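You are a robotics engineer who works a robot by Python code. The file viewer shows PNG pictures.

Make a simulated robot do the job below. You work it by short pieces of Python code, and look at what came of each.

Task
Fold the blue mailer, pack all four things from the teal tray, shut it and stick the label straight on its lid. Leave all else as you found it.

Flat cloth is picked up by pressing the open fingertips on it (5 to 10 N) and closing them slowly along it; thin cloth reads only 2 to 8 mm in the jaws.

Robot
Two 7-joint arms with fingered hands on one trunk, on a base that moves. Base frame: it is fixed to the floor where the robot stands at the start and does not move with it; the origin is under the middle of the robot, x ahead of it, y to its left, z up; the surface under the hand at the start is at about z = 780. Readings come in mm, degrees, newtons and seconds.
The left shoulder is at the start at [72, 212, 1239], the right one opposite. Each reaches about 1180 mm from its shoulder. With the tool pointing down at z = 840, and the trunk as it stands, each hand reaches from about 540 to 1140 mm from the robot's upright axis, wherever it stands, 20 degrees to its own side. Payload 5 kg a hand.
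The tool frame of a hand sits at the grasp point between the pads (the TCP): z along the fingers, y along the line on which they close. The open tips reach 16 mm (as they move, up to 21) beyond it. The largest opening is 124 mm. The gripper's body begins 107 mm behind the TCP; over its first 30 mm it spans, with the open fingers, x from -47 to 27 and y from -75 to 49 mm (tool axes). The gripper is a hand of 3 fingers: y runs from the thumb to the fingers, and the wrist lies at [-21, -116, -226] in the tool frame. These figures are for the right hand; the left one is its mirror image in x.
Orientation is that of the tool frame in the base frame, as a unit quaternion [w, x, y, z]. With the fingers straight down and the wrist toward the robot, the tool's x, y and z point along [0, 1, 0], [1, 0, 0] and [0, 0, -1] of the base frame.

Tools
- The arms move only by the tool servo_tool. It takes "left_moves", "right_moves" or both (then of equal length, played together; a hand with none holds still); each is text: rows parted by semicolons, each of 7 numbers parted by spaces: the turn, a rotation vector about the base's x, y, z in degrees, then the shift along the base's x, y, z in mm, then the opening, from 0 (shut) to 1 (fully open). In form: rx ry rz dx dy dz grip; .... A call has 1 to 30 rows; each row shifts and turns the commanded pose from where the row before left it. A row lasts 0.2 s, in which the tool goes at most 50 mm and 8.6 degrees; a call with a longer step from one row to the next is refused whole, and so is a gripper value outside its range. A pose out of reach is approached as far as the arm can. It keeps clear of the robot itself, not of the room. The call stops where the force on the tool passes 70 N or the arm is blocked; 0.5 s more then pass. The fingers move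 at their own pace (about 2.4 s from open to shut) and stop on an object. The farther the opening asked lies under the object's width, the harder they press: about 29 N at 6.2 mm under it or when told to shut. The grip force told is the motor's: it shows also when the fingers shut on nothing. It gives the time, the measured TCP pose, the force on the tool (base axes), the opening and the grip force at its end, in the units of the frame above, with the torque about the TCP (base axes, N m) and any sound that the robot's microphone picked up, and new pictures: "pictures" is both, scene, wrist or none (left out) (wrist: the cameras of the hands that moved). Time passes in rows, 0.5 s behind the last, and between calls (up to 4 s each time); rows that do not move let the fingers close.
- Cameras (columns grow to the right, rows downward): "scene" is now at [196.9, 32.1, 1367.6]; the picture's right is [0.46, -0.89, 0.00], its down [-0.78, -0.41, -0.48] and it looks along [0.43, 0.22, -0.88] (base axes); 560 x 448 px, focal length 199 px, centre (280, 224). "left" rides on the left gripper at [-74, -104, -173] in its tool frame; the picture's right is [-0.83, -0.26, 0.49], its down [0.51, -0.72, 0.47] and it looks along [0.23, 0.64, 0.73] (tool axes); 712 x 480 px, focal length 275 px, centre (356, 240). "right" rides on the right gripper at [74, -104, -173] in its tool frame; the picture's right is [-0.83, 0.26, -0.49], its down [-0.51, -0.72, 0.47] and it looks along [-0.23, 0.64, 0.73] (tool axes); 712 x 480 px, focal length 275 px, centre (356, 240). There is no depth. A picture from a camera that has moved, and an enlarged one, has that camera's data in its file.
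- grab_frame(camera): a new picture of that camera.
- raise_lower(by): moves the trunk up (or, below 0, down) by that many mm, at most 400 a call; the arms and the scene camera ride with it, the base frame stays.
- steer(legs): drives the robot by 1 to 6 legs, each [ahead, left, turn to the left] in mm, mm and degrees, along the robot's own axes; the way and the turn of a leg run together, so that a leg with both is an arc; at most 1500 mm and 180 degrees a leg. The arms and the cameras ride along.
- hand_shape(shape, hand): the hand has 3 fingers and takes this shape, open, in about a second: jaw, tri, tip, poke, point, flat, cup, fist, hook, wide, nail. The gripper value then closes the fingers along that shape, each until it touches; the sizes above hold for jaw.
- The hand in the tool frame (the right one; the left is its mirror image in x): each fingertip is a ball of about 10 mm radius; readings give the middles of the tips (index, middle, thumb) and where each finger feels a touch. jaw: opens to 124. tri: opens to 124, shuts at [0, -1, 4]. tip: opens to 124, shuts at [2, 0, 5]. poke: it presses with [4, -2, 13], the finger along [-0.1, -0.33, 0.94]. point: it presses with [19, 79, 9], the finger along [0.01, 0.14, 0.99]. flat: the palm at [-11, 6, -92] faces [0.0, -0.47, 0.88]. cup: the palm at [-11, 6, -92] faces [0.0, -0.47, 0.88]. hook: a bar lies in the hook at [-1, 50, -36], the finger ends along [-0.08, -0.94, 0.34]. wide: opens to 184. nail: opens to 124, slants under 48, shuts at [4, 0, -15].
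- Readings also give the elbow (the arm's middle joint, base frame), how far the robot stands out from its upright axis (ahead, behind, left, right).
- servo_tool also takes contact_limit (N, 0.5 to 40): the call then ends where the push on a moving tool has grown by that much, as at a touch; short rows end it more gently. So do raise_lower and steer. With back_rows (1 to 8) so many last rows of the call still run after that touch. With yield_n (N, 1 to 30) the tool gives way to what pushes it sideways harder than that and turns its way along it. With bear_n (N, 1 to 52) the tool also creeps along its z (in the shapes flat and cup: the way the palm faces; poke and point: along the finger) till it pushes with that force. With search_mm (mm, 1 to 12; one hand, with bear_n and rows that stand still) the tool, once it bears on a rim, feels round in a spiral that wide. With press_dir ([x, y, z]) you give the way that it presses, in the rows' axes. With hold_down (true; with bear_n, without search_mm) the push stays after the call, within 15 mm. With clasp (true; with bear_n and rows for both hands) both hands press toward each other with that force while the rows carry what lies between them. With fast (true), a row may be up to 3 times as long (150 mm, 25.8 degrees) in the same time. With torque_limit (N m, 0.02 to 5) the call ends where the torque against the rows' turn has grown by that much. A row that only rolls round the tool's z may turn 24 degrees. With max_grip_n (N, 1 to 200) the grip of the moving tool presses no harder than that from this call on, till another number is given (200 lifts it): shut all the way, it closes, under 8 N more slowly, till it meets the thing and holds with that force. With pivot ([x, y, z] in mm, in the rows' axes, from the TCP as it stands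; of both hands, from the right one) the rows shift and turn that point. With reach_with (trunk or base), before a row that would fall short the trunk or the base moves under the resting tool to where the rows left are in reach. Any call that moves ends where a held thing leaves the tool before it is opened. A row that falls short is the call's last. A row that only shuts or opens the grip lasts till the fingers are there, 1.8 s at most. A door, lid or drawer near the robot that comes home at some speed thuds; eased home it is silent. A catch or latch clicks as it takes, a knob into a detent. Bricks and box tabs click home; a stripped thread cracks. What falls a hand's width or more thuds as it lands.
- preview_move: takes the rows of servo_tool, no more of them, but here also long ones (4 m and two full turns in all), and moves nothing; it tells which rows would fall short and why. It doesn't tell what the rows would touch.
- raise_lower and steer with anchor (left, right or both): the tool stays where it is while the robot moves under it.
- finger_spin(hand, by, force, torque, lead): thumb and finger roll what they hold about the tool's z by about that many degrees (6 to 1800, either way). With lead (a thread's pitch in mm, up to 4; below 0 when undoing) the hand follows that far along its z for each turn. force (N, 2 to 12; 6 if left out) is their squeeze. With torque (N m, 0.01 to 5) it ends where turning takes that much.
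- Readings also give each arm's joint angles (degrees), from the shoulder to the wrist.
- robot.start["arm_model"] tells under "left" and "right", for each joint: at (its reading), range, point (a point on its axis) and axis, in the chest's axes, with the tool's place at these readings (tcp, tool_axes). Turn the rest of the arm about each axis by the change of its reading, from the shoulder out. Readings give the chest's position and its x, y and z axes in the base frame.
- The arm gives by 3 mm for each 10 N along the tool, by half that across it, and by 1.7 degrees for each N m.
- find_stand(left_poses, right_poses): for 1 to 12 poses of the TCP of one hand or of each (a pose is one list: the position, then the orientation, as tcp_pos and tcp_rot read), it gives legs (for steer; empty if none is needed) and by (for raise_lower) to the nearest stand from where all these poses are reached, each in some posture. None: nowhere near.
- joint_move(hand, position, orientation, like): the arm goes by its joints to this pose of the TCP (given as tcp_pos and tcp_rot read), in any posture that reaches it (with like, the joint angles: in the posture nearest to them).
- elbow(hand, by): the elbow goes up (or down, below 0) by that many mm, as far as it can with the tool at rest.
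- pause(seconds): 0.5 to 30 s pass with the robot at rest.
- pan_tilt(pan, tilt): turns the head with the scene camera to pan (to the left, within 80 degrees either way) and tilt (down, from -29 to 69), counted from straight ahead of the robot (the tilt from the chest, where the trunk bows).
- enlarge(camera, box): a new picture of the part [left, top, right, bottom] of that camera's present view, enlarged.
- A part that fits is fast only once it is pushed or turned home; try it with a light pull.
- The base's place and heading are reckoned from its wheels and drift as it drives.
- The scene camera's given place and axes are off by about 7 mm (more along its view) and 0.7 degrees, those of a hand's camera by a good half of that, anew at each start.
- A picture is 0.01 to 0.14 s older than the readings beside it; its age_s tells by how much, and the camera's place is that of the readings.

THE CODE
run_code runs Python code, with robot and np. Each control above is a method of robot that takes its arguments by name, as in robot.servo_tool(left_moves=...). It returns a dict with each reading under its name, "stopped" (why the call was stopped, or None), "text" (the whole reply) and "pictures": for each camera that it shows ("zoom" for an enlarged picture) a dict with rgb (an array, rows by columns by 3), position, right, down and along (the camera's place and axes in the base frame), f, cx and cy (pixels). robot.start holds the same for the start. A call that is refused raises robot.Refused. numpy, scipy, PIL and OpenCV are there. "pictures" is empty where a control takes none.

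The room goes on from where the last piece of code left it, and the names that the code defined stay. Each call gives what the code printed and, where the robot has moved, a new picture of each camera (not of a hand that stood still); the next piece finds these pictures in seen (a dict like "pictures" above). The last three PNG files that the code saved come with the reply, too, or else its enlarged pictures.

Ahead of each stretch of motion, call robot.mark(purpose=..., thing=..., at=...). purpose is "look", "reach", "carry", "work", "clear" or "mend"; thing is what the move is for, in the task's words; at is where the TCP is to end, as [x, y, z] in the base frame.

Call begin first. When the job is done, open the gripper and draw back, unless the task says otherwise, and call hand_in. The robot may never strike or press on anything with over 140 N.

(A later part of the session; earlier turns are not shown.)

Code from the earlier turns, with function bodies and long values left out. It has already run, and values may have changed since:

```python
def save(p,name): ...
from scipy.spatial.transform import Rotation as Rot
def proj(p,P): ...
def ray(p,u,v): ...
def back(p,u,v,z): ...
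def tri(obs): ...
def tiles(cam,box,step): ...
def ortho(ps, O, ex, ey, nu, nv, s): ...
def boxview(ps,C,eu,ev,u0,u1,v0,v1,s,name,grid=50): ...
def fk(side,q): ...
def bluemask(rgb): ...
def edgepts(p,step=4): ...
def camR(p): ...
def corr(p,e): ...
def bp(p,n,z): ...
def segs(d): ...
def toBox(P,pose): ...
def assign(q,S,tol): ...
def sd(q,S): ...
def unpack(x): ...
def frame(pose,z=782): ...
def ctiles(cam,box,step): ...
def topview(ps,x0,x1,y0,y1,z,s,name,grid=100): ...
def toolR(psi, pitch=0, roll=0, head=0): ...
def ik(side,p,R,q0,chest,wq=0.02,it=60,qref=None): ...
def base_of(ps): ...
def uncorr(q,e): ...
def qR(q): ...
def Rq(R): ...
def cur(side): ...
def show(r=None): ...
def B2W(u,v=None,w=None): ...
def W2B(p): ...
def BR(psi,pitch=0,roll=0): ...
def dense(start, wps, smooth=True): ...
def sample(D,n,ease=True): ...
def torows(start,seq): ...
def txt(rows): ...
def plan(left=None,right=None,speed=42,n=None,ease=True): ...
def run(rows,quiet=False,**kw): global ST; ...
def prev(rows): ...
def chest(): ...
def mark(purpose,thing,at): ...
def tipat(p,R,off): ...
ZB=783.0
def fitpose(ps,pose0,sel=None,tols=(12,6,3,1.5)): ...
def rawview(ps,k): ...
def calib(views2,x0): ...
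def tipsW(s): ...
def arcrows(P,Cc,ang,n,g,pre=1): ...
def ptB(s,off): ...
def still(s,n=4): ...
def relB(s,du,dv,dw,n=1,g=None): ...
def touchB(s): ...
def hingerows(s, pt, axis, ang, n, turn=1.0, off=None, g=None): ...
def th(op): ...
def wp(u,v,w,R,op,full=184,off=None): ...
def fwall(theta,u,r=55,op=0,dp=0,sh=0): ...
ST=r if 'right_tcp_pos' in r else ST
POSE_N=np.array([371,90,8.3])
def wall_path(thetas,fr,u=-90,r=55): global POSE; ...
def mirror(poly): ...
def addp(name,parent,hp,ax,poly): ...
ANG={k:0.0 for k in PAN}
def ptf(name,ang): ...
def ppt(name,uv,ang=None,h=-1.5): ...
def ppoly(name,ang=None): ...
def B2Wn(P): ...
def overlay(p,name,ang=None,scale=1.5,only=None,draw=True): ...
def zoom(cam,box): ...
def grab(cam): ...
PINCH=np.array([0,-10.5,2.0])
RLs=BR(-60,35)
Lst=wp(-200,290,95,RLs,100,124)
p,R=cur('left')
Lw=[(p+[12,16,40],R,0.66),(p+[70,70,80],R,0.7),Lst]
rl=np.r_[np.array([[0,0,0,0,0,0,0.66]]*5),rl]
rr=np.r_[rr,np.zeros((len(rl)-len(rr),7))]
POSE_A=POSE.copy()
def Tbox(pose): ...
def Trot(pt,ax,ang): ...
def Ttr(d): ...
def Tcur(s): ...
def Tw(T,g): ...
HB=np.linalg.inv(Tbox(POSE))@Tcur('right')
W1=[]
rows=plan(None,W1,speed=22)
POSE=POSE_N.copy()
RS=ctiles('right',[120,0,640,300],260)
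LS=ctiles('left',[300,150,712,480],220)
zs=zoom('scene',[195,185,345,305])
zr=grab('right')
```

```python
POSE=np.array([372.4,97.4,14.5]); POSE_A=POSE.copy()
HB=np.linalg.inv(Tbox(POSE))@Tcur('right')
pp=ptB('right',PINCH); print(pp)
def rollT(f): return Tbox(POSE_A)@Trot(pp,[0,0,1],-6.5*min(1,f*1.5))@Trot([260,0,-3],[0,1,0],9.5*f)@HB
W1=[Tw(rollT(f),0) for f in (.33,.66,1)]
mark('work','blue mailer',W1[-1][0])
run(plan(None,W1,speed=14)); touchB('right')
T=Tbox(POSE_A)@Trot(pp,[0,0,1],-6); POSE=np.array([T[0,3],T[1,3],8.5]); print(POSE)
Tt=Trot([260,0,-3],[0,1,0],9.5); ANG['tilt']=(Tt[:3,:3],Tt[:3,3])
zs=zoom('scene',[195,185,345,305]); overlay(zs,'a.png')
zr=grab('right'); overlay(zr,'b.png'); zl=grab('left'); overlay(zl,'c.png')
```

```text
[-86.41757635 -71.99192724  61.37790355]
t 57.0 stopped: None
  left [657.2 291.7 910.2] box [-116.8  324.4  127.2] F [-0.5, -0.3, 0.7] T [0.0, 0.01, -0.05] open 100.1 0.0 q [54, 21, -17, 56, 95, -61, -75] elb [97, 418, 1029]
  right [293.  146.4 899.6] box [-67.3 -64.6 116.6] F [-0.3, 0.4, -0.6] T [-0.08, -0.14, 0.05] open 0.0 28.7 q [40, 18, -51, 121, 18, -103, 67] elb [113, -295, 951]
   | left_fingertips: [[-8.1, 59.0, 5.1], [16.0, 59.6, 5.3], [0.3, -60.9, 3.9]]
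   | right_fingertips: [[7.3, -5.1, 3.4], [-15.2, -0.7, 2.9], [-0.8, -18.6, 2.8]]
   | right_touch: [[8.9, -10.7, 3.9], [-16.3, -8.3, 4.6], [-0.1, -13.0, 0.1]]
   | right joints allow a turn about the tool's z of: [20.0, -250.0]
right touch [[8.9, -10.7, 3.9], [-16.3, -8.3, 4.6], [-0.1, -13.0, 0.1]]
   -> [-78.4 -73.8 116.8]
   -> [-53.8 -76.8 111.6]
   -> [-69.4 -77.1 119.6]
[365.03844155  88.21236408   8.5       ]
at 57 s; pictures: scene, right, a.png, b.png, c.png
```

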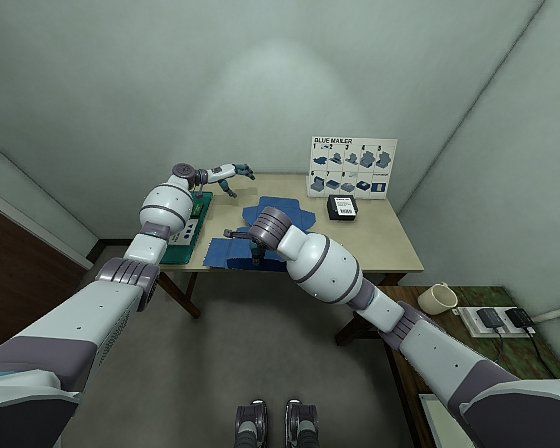

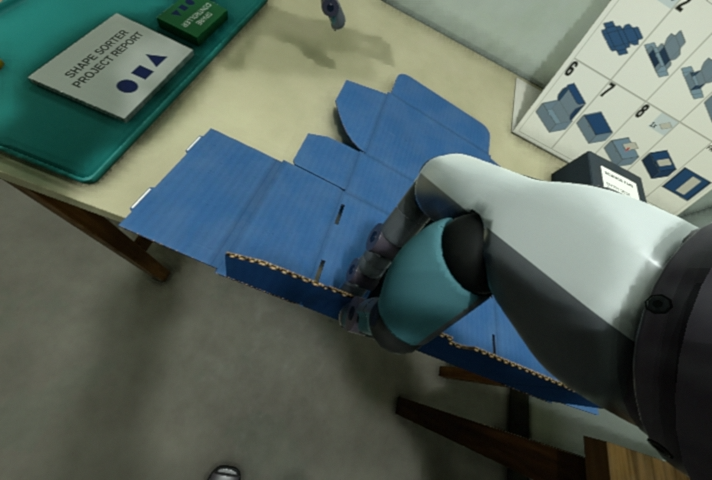

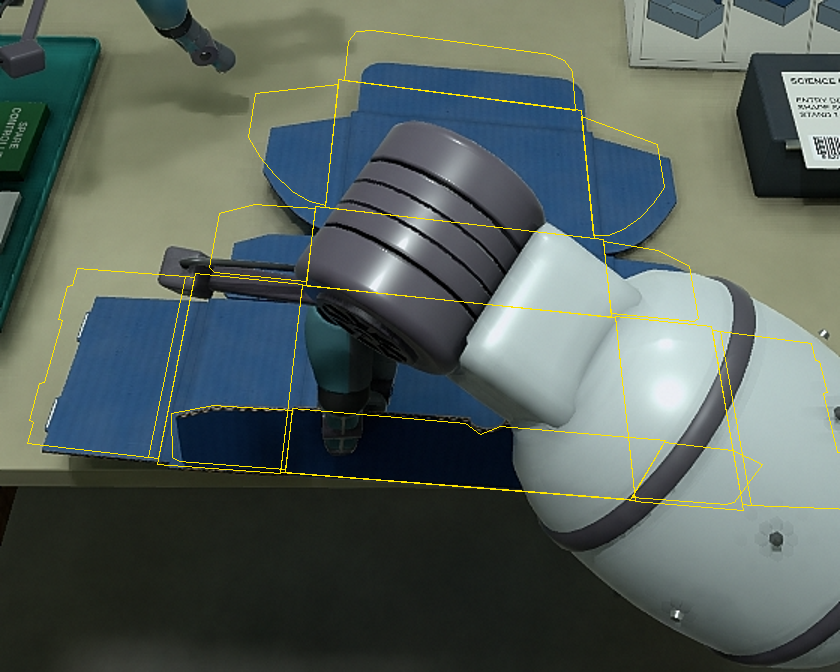

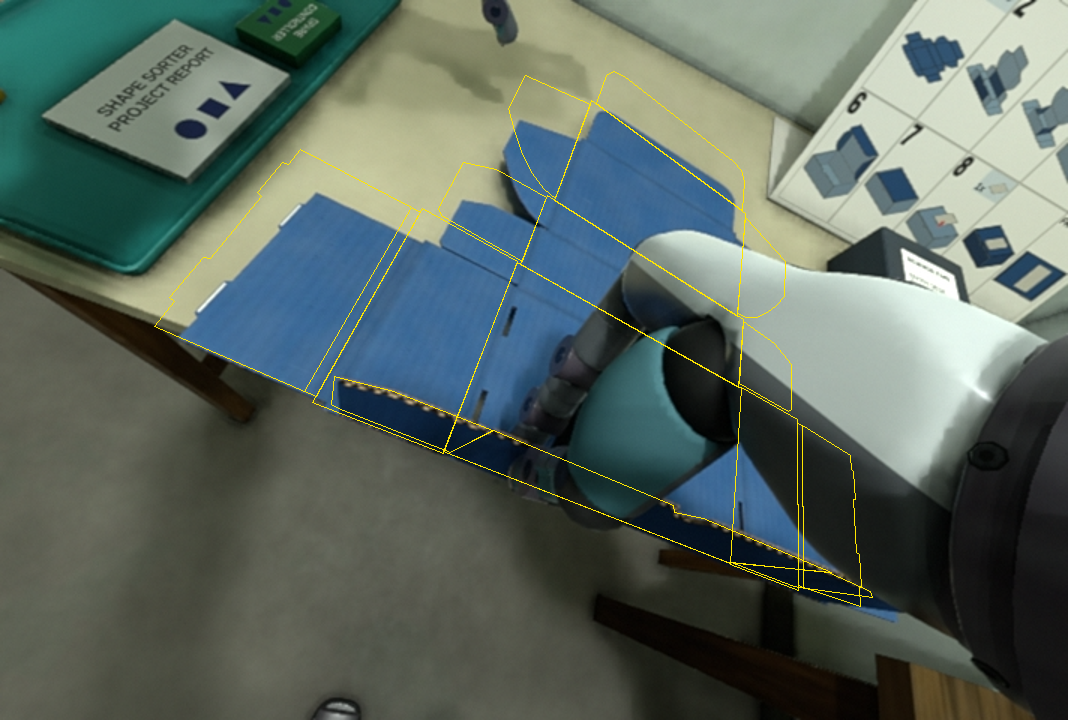

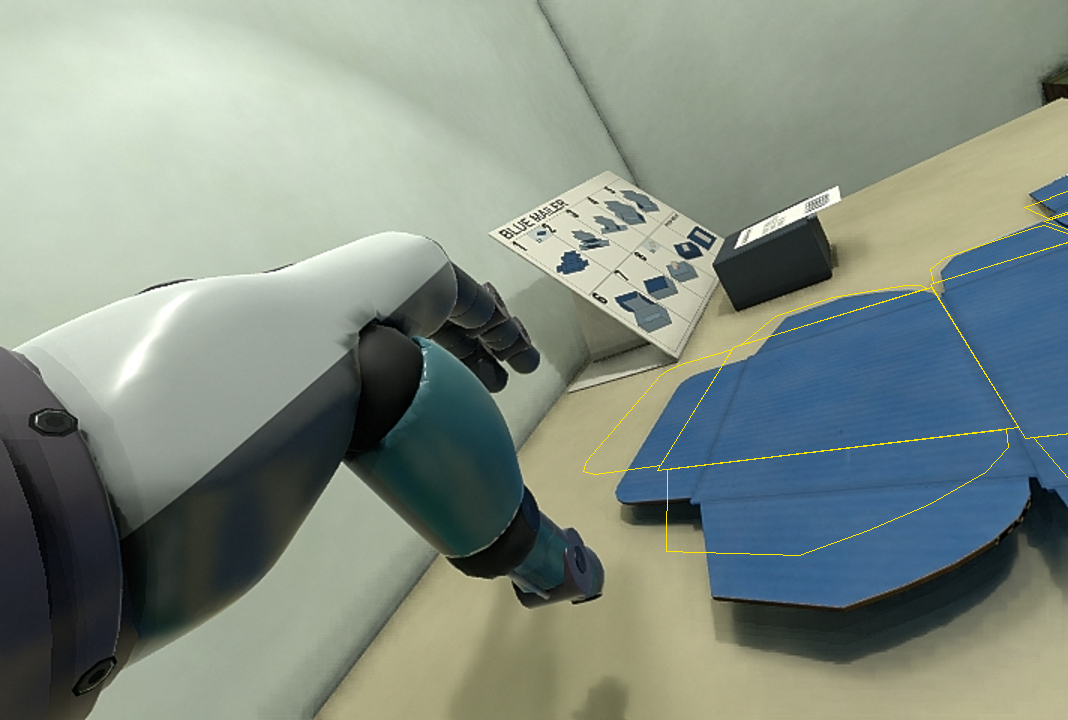

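```python
def T3(*obs,s=1.5):
    X,e=tri([(p,u/s,v/s) for p,u,v in obs]); return W2B(X).round(1),np.round(e,1)
print('A',T3((zl,712,597),(zs,272,128),(zr,518,121)))
print('B',T3((zl,846,606),(zs,263,172),(zr,503,155)))
print('lid corner',T3((zl,693,502),(zs,351,111),(zr,581,134)))
print('side back',T3((zs,95,297),(zr,317,193)))
print('side front',T3((zs,44,451),(zr,180,336)))
print('ear',T3((zs,234,243),(zr,460,202)))
```

```text
A (array([-163.7,  271. ,   28.9]), array([2.1, 1.7, 3.8]))
B (array([-163.5,  216.9,   30.3]), array([2.9, 1.7, 4. ]))
lid corner (array([-97.6, 297.9,  25.6]), array([0.9, 2.2, 2.9]))
side back (array([-268.3,   69.9,   52.6]), array([1., 1.]))
side front (array([-266.7,  -68.5,   75.8]), array([0.8, 0.8]))
ear (array([-191.7,  185.2,  -24.3]), array([0.7, 0.7]))
at 57 s; pictures: none, as the robot has not moved
```

```python
RLa=BR(-72,55)
Lw=[wp(-205,245,50,BR(-68,50),85,124),wp(-192,241,16,RLa,82,124),wp(-148,255,14,RLa,82,124)]
prev(plan(Lw,None,speed=25))
def Rbox(ax,ang):
    C,eu,ev=frame(POSE,ZB); a=ax[0]*eu+ax[1]*ev+np.array([0,0,ax[2]]); return Rot.from_rotvec(a*np.radians(ang)).as_matrix()
def backwp(phi,turn,psi=-72,pitch=55,u=-148,r=179,op=82):
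    f=np.radians(phi); return wp(u,76.3+r*np.cos(f),-1.5+r*np.sin(f),Rbox((1,0,0),turn)@BR(psi,pitch),op,124)
q=ST['left_joint angles']
for p,R,g in Lw+[backwp(a,t,pitch=pt) for a,t,pt in [(15,0,62),(30,8,65),(50,22,65),(70,38,65),(90,55,65),(105,68,65),(120,80,65)]]:
    q,err,pts=ik('left',p,R,q,chest()); print(W2B(p).round(),q.round(),round(err,1),'elb',pts[3].round(),'wr',W2B(pts[5]).round(),'cam',W2B(p+R@np.array([-74,-104,-173])).round(),'fing',W2B(p+R@np.array([4,51,5])).round())
```

```text
9 rows: every row is in reach
left fingertips at the last pose, as now bent (base frame): [[617.0, 211.0, 887.0], [638.0, 220.0, 888.0], [594.0, 277.0, 789.0]]
[-176.  257.   93.] [ 48.  20.  -9.  53. 109. -73. -93.] 0.0 elb [ 62. 410. 997.] wr [-414.  184.  150.] cam [-334.  113.  125.] fing [-144.  274.  129.]
[-167.  249.   61.] [  51.   17.   -8.   39.  113.  -81. -104.] 0.0 elb [  92.  393. 1011.] wr [-413.  192.   95.] cam [-336.  116.   75.] fing [-137.  263.  100.]
[-123.  263.   59.] [  53.   14.   -9.   37.  112.  -78. -104.] 0.0 elb [ 108.  370. 1014.] wr [-369.  206.   93.] cam [-292.  130.   73.] fing [-93. 277.  98.]
[-129.  255.   92.] [  51.   14.   -6.   41.  116.  -81. -104.] 0.0 elb [  97.  369. 1003.] wr [-376.  197.   96.] cam [-297.  123.   82.] fing [-103.  268.  135.]
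[-131.  230.  137.] [  45.   14.   -2.   53.  118.  -82. -105.] 0.0 elb [ 61. 367. 976.] wr [-379.  174.  119.] cam [-299.  102.   97.] fing [-107.  236.  182.]
[-131.  178.  183.] [  38.   14.    1.   68.  120.  -83. -111.] 0.1 elb [  9. 363. 943.] wr [-378.  128.  152.] cam [-299.   63.  113.] fing [-107.  173.  228.]
[-131.  112.  208.] [  30.   13.    4.   81.  122.  -87. -121.] 0.1 elb [-45. 352. 917.] wr [-379.   72.  165.] cam [-299.   21.  110.] fing [-107.   94.  250.]
[-131.   40.  210.] [  23.   12.    7.   89.  123.  -93. -135.] 0.0 elb [-99. 336. 898.] wr [-379.   14.  157.] cam [-299.  -19.   89.] fing [-107.   10.  245.]
[-131.  -13.  195.] [  18.   11.    9.   92.  123.  -99. -148.] 0.0 elb [-137.  322.  888.] wr [-379.  -26.  137.] cam [-299.  -43.   64.] fing [-107.  -49.  222.]
[-131.  -60.  167.] [  14.    9.   11.   94.  122. -106. -161.] 0.0 elb [-168.  305.  881.] wr [-379.  -61.  109.] cam [-299.  -62.   33.] fing [-107. -101.  187.]
at 57 s; pictures: scene
```

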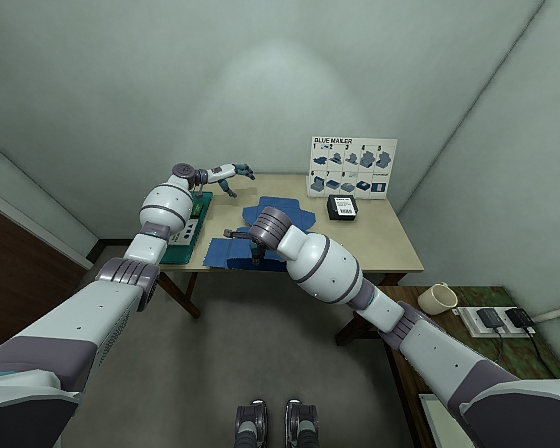

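```python
mark('reach','lid of the blue mailer',Lw[-1][0])
run(plan(Lw,None,speed=25)); touchB('left'); print(W2B(tipsW('left')).round(1))
zs=zoom('scene',[195,185,345,305]); overlay(zs,'a.png',draw=False)
```

```text
t 59.8 stopped: None
  left [608.3 248.9 843.1] box [-123.   264.3   60.1] F [-0.3, 0.3, -0.5] T [0.02, 0.0, 0.0] open 83.8 0.1 q [53, 13, -8, 37, 110, -79, -104] elb [112, 367, 1013]
  right [293.  146.5 899.6] box [-68.3 -62.6 116.6] F [-0.2, -0.7, -0.3] T [-0.01, -0.12, 0.02] open 0.0 28.7 q [40, 18, -51, 121, 18, -103, 67] elb [112, -296, 947]
   | left_fingertips: [[-7.9, 51.1, 4.9], [15.4, 50.9, 4.7], [-0.4, -52.6, 3.6]]
   | right_fingertips: [[8.2, -3.3, 3.3], [-15.7, -1.9, 3.3], [-0.8, -18.6, 2.8]]
   | right_touch: [[7.8, -9.9, 3.2], [-16.7, -9.0, 3.9], [-0.7, -12.9, 0.2]]
   | left joints allow a turn about the tool's z of: [20.0, -60.0]
left touch None
[[ -88.7  267.1   99. ]
 [ -96.2  289.2   99. ]
 [-148.9  255.6   15. ]]
at 60 s; pictures: scene, left, a.png
```

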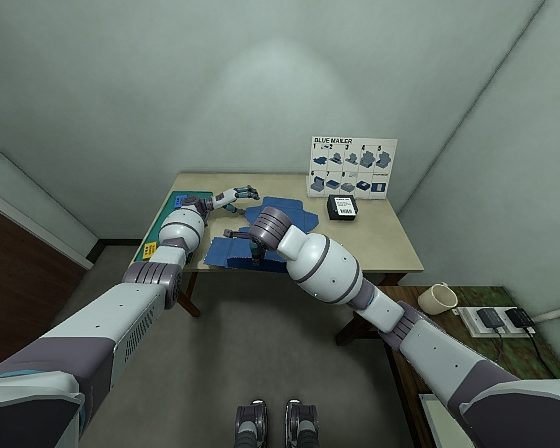

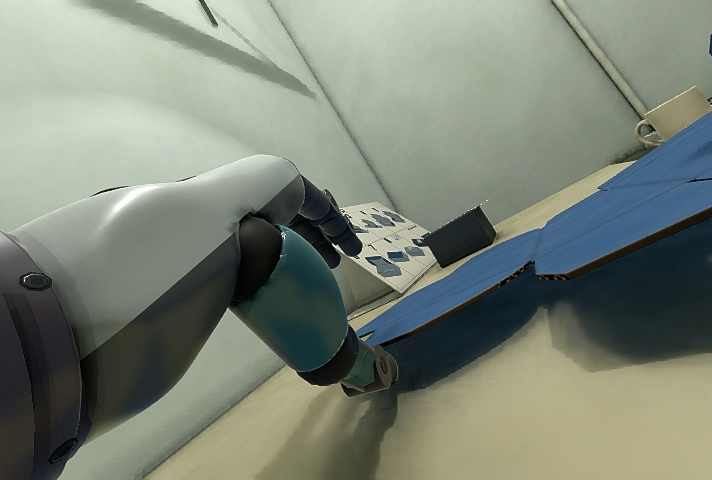

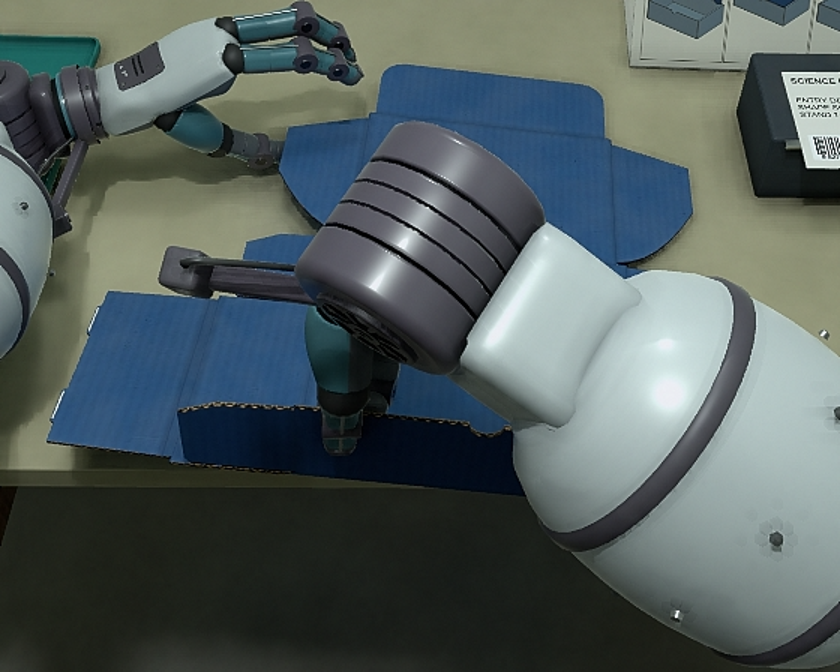

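```python
zl=zoom('left',[320,290,480,400]); overlay(zl,'a.png',draw=False)
zr=zoom('right',[290,40,470,160]); overlay(zr,'b.png',draw=False)
zs=zoom('scene',[215,190,275,238]); overlay(zs,'c.png',draw=False)
for p in (zl,zr,zs): print(proj(p,tipsW('left')[2])*1.5)
```

```text
[407.30098714 501.58831294]
[362.22702831 343.87005217]
[438.86861234 313.37800793]
at 60 s; pictures: a.png, b.png, c.png
```

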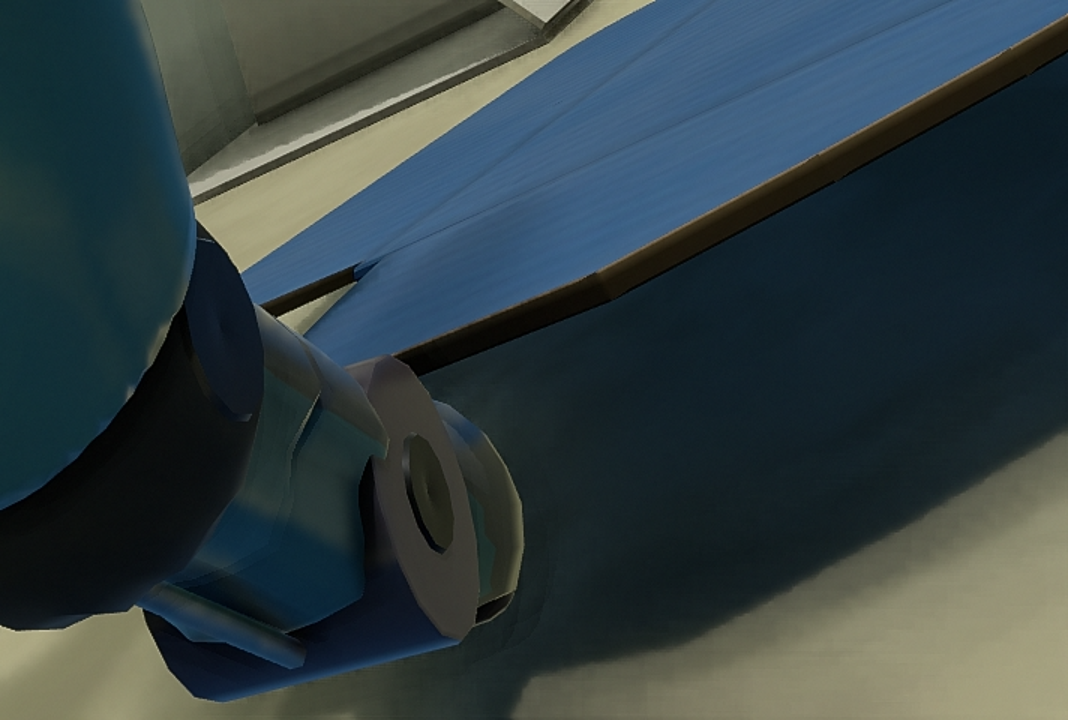

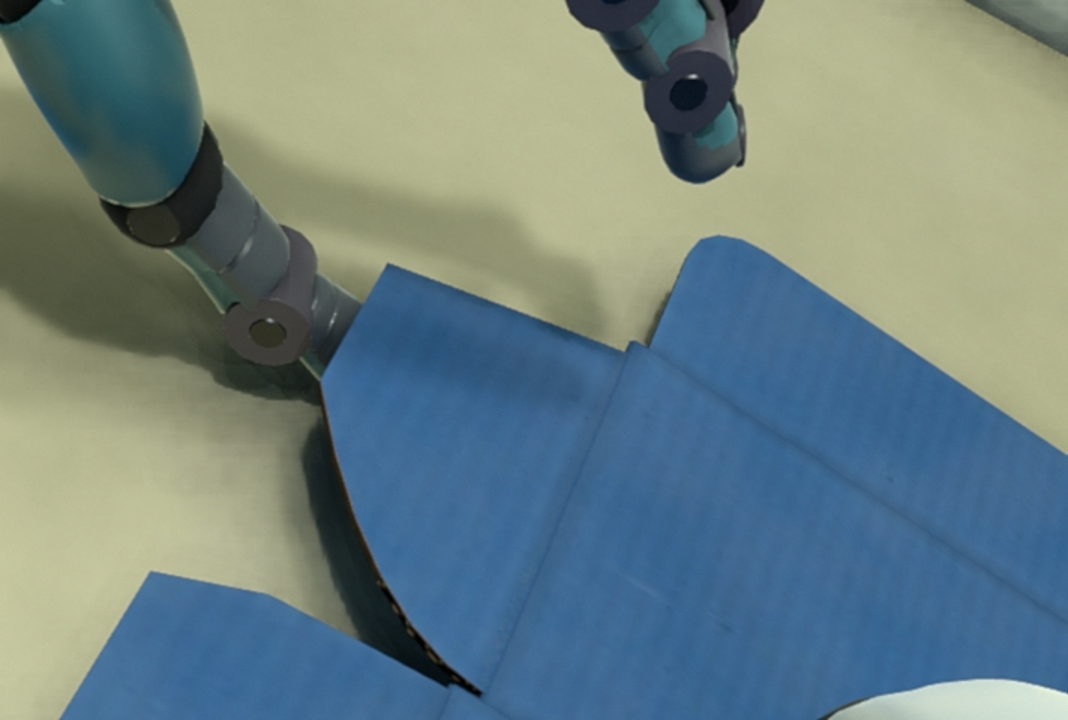

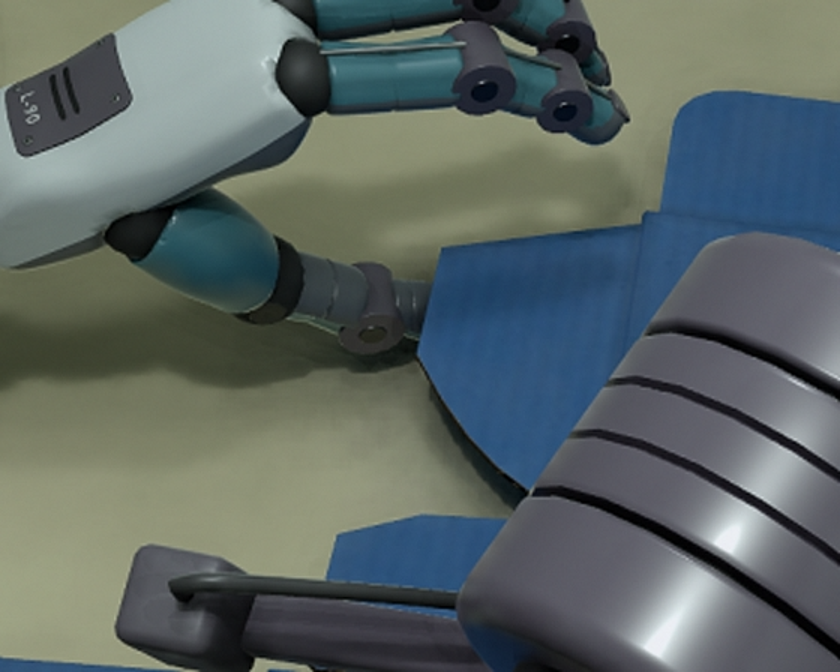

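```python
print('A',T3((zs,441,248),(zr,388,264)))
print('B',T3((zl,595,274),(zs,419,356),(zr,321,378)),T3((zl,595,274),(zs,419,356)))
print('lid corner',T3((zl,357,265),(zs,644,212),(zr,631,342)))
print('ear',T3((zs,337,535),(zr,151,572)))
```

```text
A (array([-151.2,  286.6,   16.4]), array([0.1, 0.1]))
B (array([-152. ,  221.6,   29.4]), array([0.7, 1.4, 1.6])) (array([-150.7,  222.4,   29.4]), array([0.4, 0.4]))
lid corner (array([-80.2, 299.5,  20.4]), array([0.7, 1.8, 2.3]))
ear (array([-172.7,  158.1,   11. ]), array([0.2, 0.2]))
at 60 s; pictures: none, as the robot has not moved
```

```python
Lw=[wp(-146,253,22,BR(-72,58),82,124),wp(-140,252,42,BR(-72,65),82,124)]
def downT(f,yaw): return Tbox(POSE_A)@Trot(pp,[0,0,1],yaw)@Trot([260,0,-3],[0,1,0],9.5*f)@HB
W1=[Tw(downT(0.9,-5),0),Tw(downT(0.7,-3.5),0)]
mark('work','back wall of the blue mailer',Lw[-1][0])
run(plan(Lw,W1,n=6)); touchB('left'); print(W2B(tipsW('left')).round(1))
zr=zoom('right',[260,20,470,160]); overlay(zr,'b.png',draw=False)
zs=zoom('scene',[215,185,285,241]); overlay(zs,'c.png',draw=False)
for p in (zr,zs): print(proj(p,tipsW('left')[2])*1.5)
```

```text
t 61.4 stopped: None
  left [602.3 248.2 871.7] box [-123.2  258.3   88.7] F [0.1, 0.1, -0.4] T [-0.02, -0.03, -0.03] open 82.0 0.0 q [52, 12, -3, 36, 116, -84, -107] elb [110, 357, 1009]
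  right [294.  155.8 883.7] box [-77.3 -60.3 100.7] F [-0.4, 0.3, 1.1] T [0.09, -0.11, -0.09] open 0.0 29.2 q [41, 18, -54, 119, 17, -102, 64] elb [118, -288, 952]
   | left_fingertips: [[-7.9, 51.1, 4.9], [15.4, 50.9, 4.7], [0.7, -51.4, 3.6]]
   | left_touch: [-, -, [-1.8, -43.5, -2.1]]
   | right_fingertips: [[7.5, -3.1, 2.8], [-15.8, -3.0, 2.2], [-0.8, -18.6, 2.8]]
   | right_touch: [[8.3, -8.5, 4.1], [-16.2, -10.1, 3.7], [0.0, -12.5, -0.6]]
   | left joints allow a turn about the tool's z of: [10.0, -70.0]
   | right joints allow a turn about the tool's z of: [20.0, -250.0]
left touch [None, None, [-1.8, -43.5, -2.1]]
   -> [-142.   250.5   50.2]
[[ -95.9  258.6  132.9]
 [-103.3  280.7  132.9]
 [-141.   253.5   40.6]]
[597.81677559 331.19763606]
[388.17052798 288.39215854]
at 61 s; pictures: scene, right, left, b.png, c.png
```

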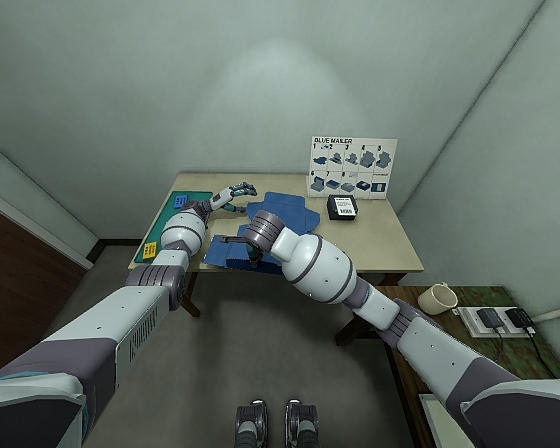

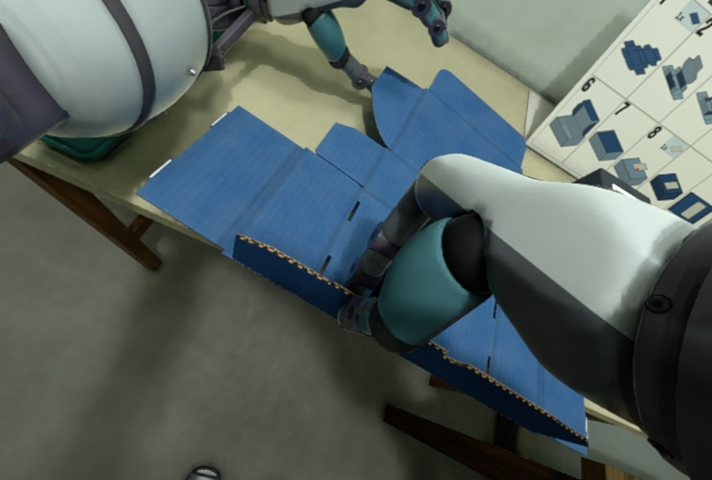

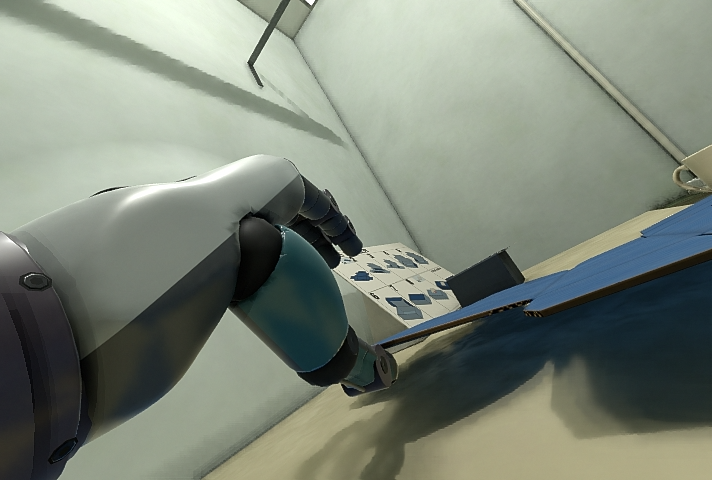

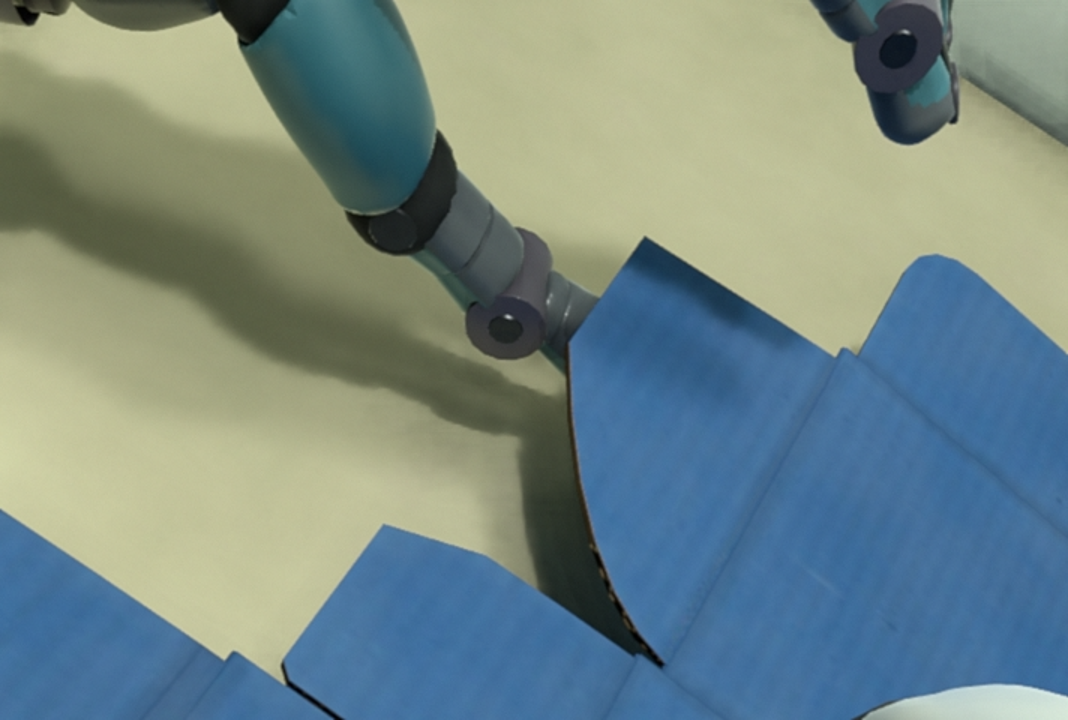

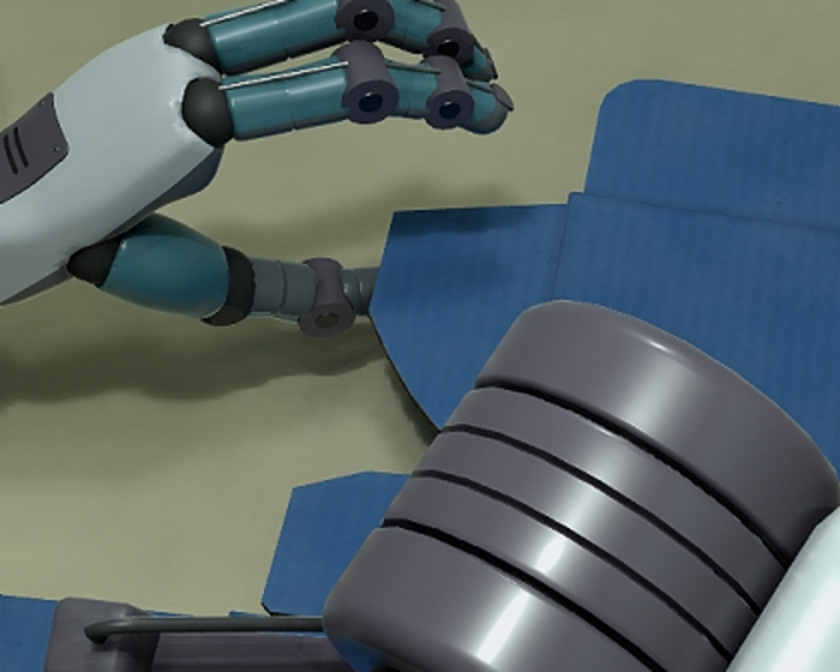

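```python
W1=[Tw(downT(0.5,1),0),Tw(downT(0.25,2.5),0),Tw(Ttr([0,0,-2])@downT(0,2.5),0)]
mark('carry','blue mailer',W1[-1][0])
run(plan(None,W1,n=7)); touchB('left'); touchB('right'); print(W2B(tipsW('left')).round(1))
zr=zoom('right',[260,20,470,160]); overlay(zr,'b.png',draw=False)
ANG.pop('tilt',None)
RS=ctiles('right',[100,60,400,330],260)
TB=ctiles('scene',[195,215,350,290],70)
p1=fitpose(TB,[365,90,7],sel=lambda s:s[:,1].min()>-80 and s[:,1].max()<80,tols=(25,12,6,3))
p1=fitpose(RS+TB,p1,sel=lambda s:s[:,1].min()>-80 and s[:,1].max()<80,tols=(12,6,3))
POSE=p1
ANG['B']=10; ANG['fL']=5
zs=zoom('scene',[195,185,345,305]); overlay(zs,'a.png')
```

```text
t 63.8 stopped: None
  left [602.2 248.3 871.5] box [-123.3  258.2   88.5] F [-0.3, -0.2, -1.4] T [0.0, -0.01, 0.03] open 82.0 0.1 q [52, 12, -3, 36, 116, -84, -107] elb [110, 357, 1009]
  right [291.2 165.4 843.1] box [-87.3 -61.6  60.1] F [0.2, 0.1, -0.6] T [0.08, -0.19, -0.2] open 0.0 29.5 q [43, 17, -60, 114, 14, -100, 60] elb [125, -277, 955]
   | left_fingertips: [[-7.9, 51.1, 4.9], [15.4, 50.9, 4.7], [-0.4, -51.9, 3.3]]
   | left_touch: [-, -, [-3.9, -45.4, -5.5]]
   | right_fingertips: [[6.4, -2.4, 2.7], [-15.0, -5.4, 2.0], [1.0, -20.0, 3.0]]
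   | right_touch: [[8.4, -7.8, 3.6], [-13.2, -12.4, 4.5], [0.4, -13.5, 0.3]]
   | right joints allow a turn about the tool's z of: [20.0, -240.0]
left touch [None, None, [-3.9, -45.4, -5.5]]
   -> [-145.1  247.2   49.6]
right touch [[8.4, -7.8, 3.6], [-13.2, -12.4, 4.5], [0.4, -13.5, 0.3]]
   -> [-95.1 -70.5  58.3]
   -> [-73.3 -73.9  58.4]
   -> [-86.9 -74.9  62.7]
[[ -96.1  258.5  132.7]
 [-103.5  280.6  132.7]
 [-141.2  252.2   40. ]]
pose [364.1   80.1    3.13] 137 0.99
pose [363.63  84.49   3.24] 206 0.99
at 64 s; pictures: scene, right, b.png, a.png
```

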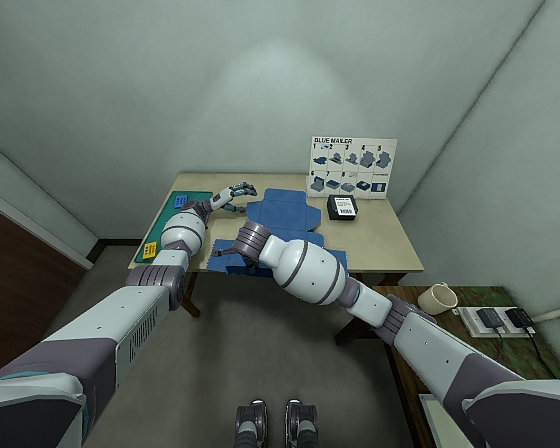

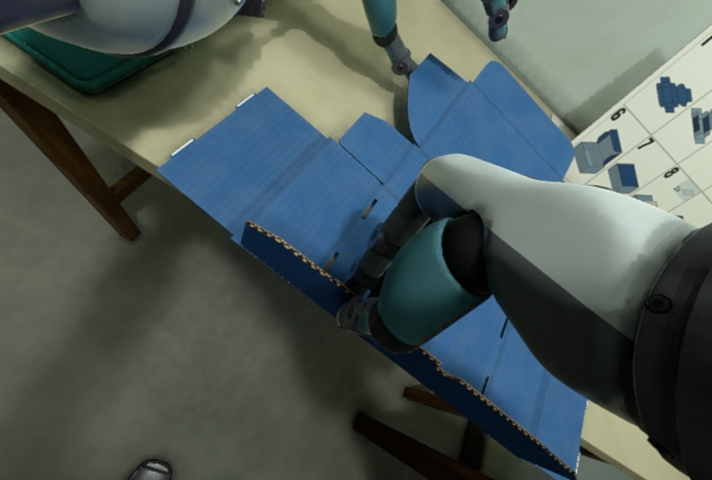

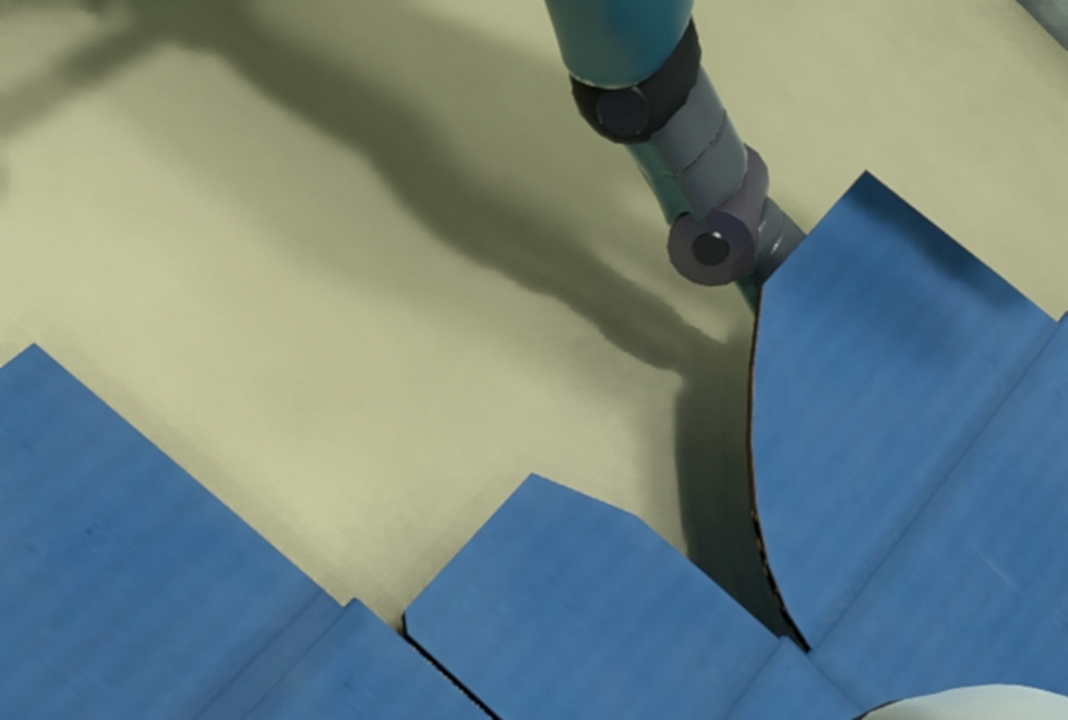

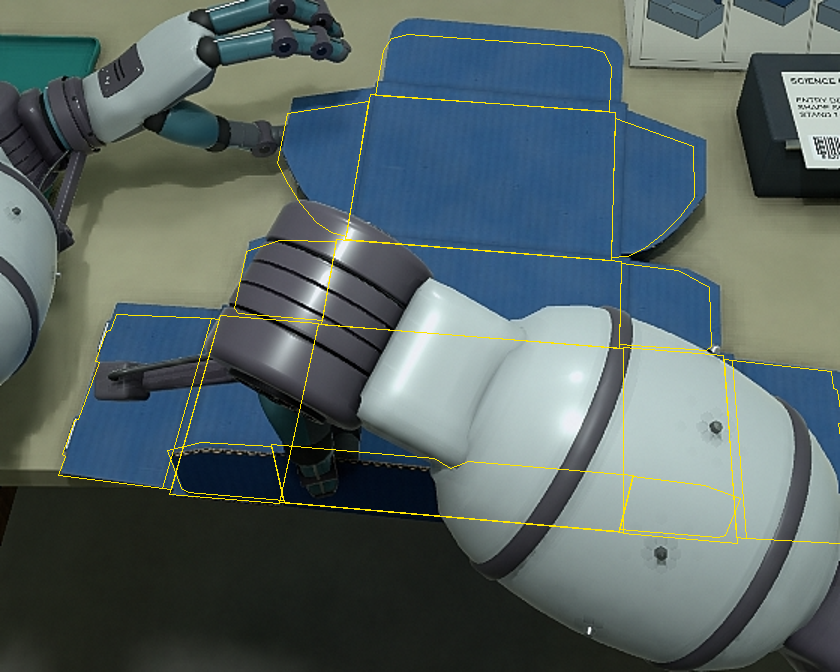

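```python
p,R=cur('right'); R1=Rbox((0,0,1),-7)@R; p1_=p+R@PINCH-R1@PINCH
mark('clear','front wall of the blue mailer',p+[0,0,40])
run(plan(None,[(p1_,R1,0)],n=2),quiet=True)
run({'right':relB('right',0,-5,0,1,g=45/184)},quiet=True)
RH=Rbox((1,0,0),10)@BR(88,30)
Rw=[(cur('right')[0]+[0,0,48],R1,55/184),wp(20,-55,105,BR(45,10),62),wp(72,-2,75,Rbox((1,0,0),8)@BR(80,26),62),wp(75,0,28,RH,62)]
rows=plan(None,Rw); prev(rows)
mark('reach','base of the blue mailer',Rw[-1][0])
run(rows); touchB('left'); print(W2B(tipsW('right')).round(1),W2B(tipsW('left')).round(1))
zs=zoom('scene',[195,185,345,305]); overlay(zs,'a.png')
zr=grab('right'); overlay(zr,'b.png')
```

```text
16 rows: every row is in reach
right fingertips at the last pose, as now bent (base frame): [[356.0, 45.0, 831.0], [378.0, 44.0, 835.0], [366.0, 24.0, 821.0]]
t 69.4 stopped: None
  left [602.3 248.4 871.8] box [-150.2  247.5   88.8] F [-0.1, -0.4, 0.2] T [-0.01, -0.03, 0.0] open 81.6 0.2 q [52, 12, -3, 36, 116, -84, -107] elb [106, 356, 1012]
  right [362.8  43.7 834.3] box [40.7 -3.1 51.3] F [0.1, 0.5, -0.3] T [0.0, 0.05, 0.02] open 61.9 0.1 q [50, 51, -68, 104, 121, -28, -86] elb [121, -519, 1094]
   | left_fingertips: [[-7.9, 51.1, 4.9], [15.4, 50.9, 4.7], [-0.3, -51.3, 2.4]]
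   | right_fingertips: [[8.4, 39.5, 5.3], [-15.9, 40.0, 5.2], [0.6, -41.6, 4.0]]
   | right joints allow a turn about the tool's z of: [80.0, -230.0]
left touch None
[[  3.5 -12.4  65.1]
 [  4.1  11.5  69.5]
 [ 74.6  -1.   27. ]] [[-123.   250.4  133. ]
 [-132.5  271.7  133. ]
 [-168.1  239.7   41.3]]
at 69 s; pictures: scene, right, a.png, b.png
```

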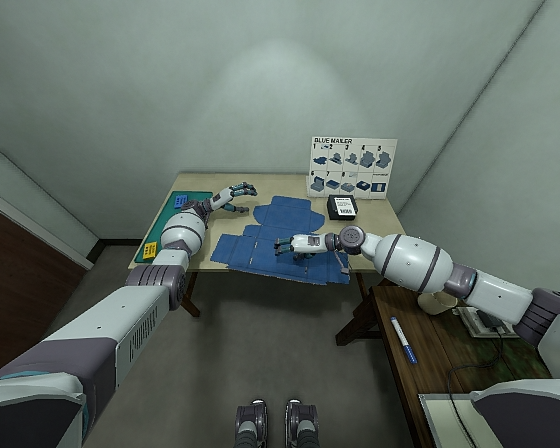

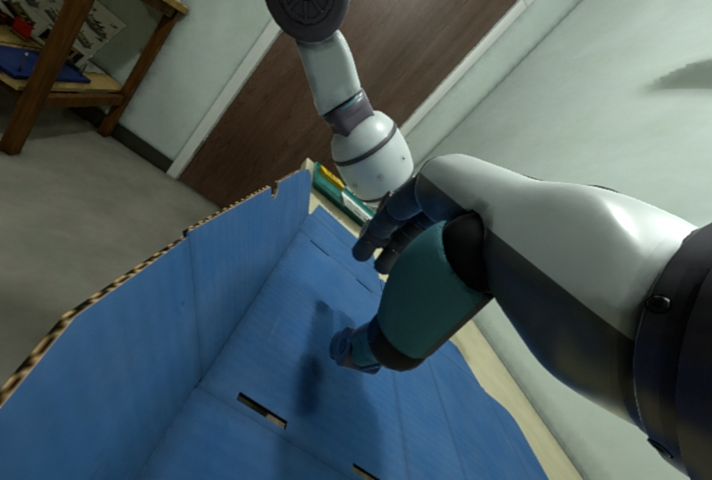

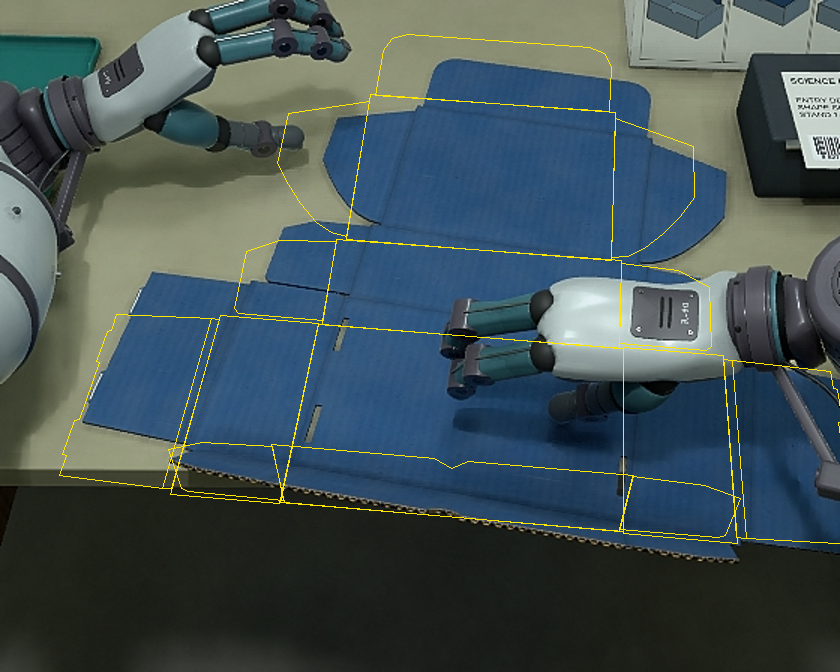

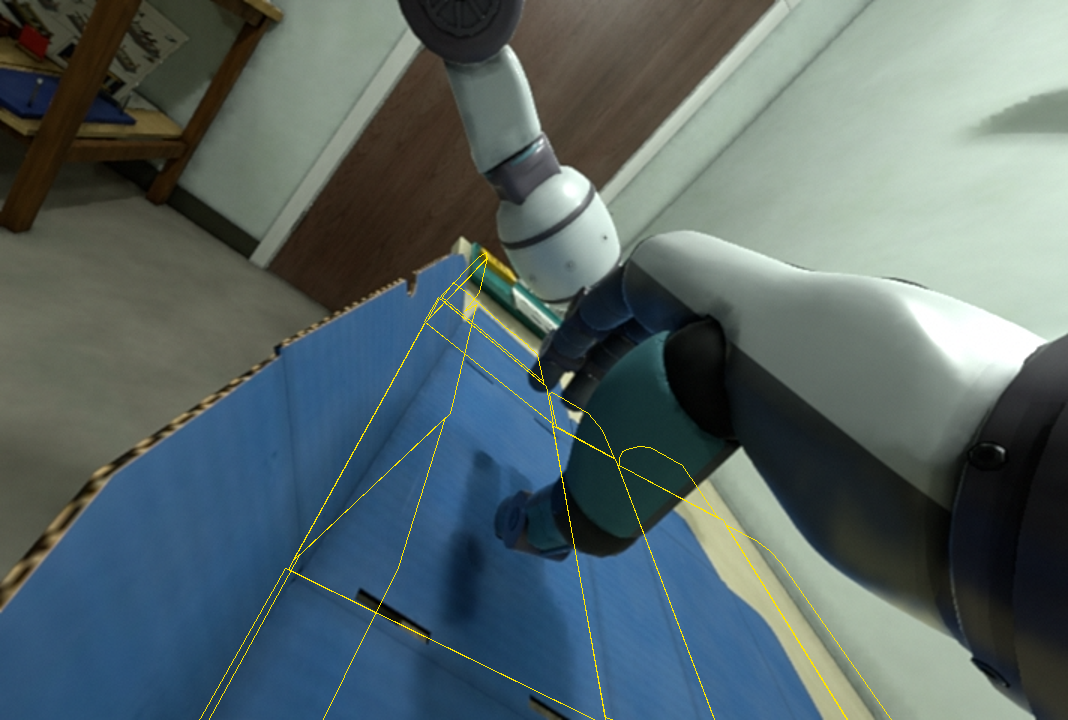

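```python
TB=ctiles('scene',[200,185,355,295],70)
POSE=fitpose(TB,[385,78,-1.5],sel=lambda s:s[:,1].min()>-80,tols=(25,12,6,3,1.5))
ANG['B']=0; ANG['fL']=0
def solve_angle(name,panel,uv,p,px,s=1.5,rng=(-30,200),h=-1.5):
    best=None
    for a in np.arange(*rng,0.5):
        A=dict(ANG); A[name]=a
        e=np.linalg.norm(proj(p,B2Wn(ppt(panel,uv,A,h)))*s-px)
        if best is None or e<best[1]: best=(float(a),round(float(e),1))
    return best
print(solve_angle('F','F',(117.3,-153.8),zr,(277,348)), solve_angle('F','F',(0,-143),zr,(412,292)), solve_angle('F','eFR',(189,-136),zs,(738,560)))
ANG['F']=solve_angle('F','F',(117.3,-153.8),zr,(277,348))[0]
overlay(zs,'a.png'); overlay(zr,'b.png'); overlay(grab('left'),'c.png')
```

```text
pose [380.75  76.12  -2.14] 292 0.29
(52.0, 3.4) (53.0, 6.1) (54.5, 0.3)
at 69 s; pictures: a.png, b.png, c.png
```

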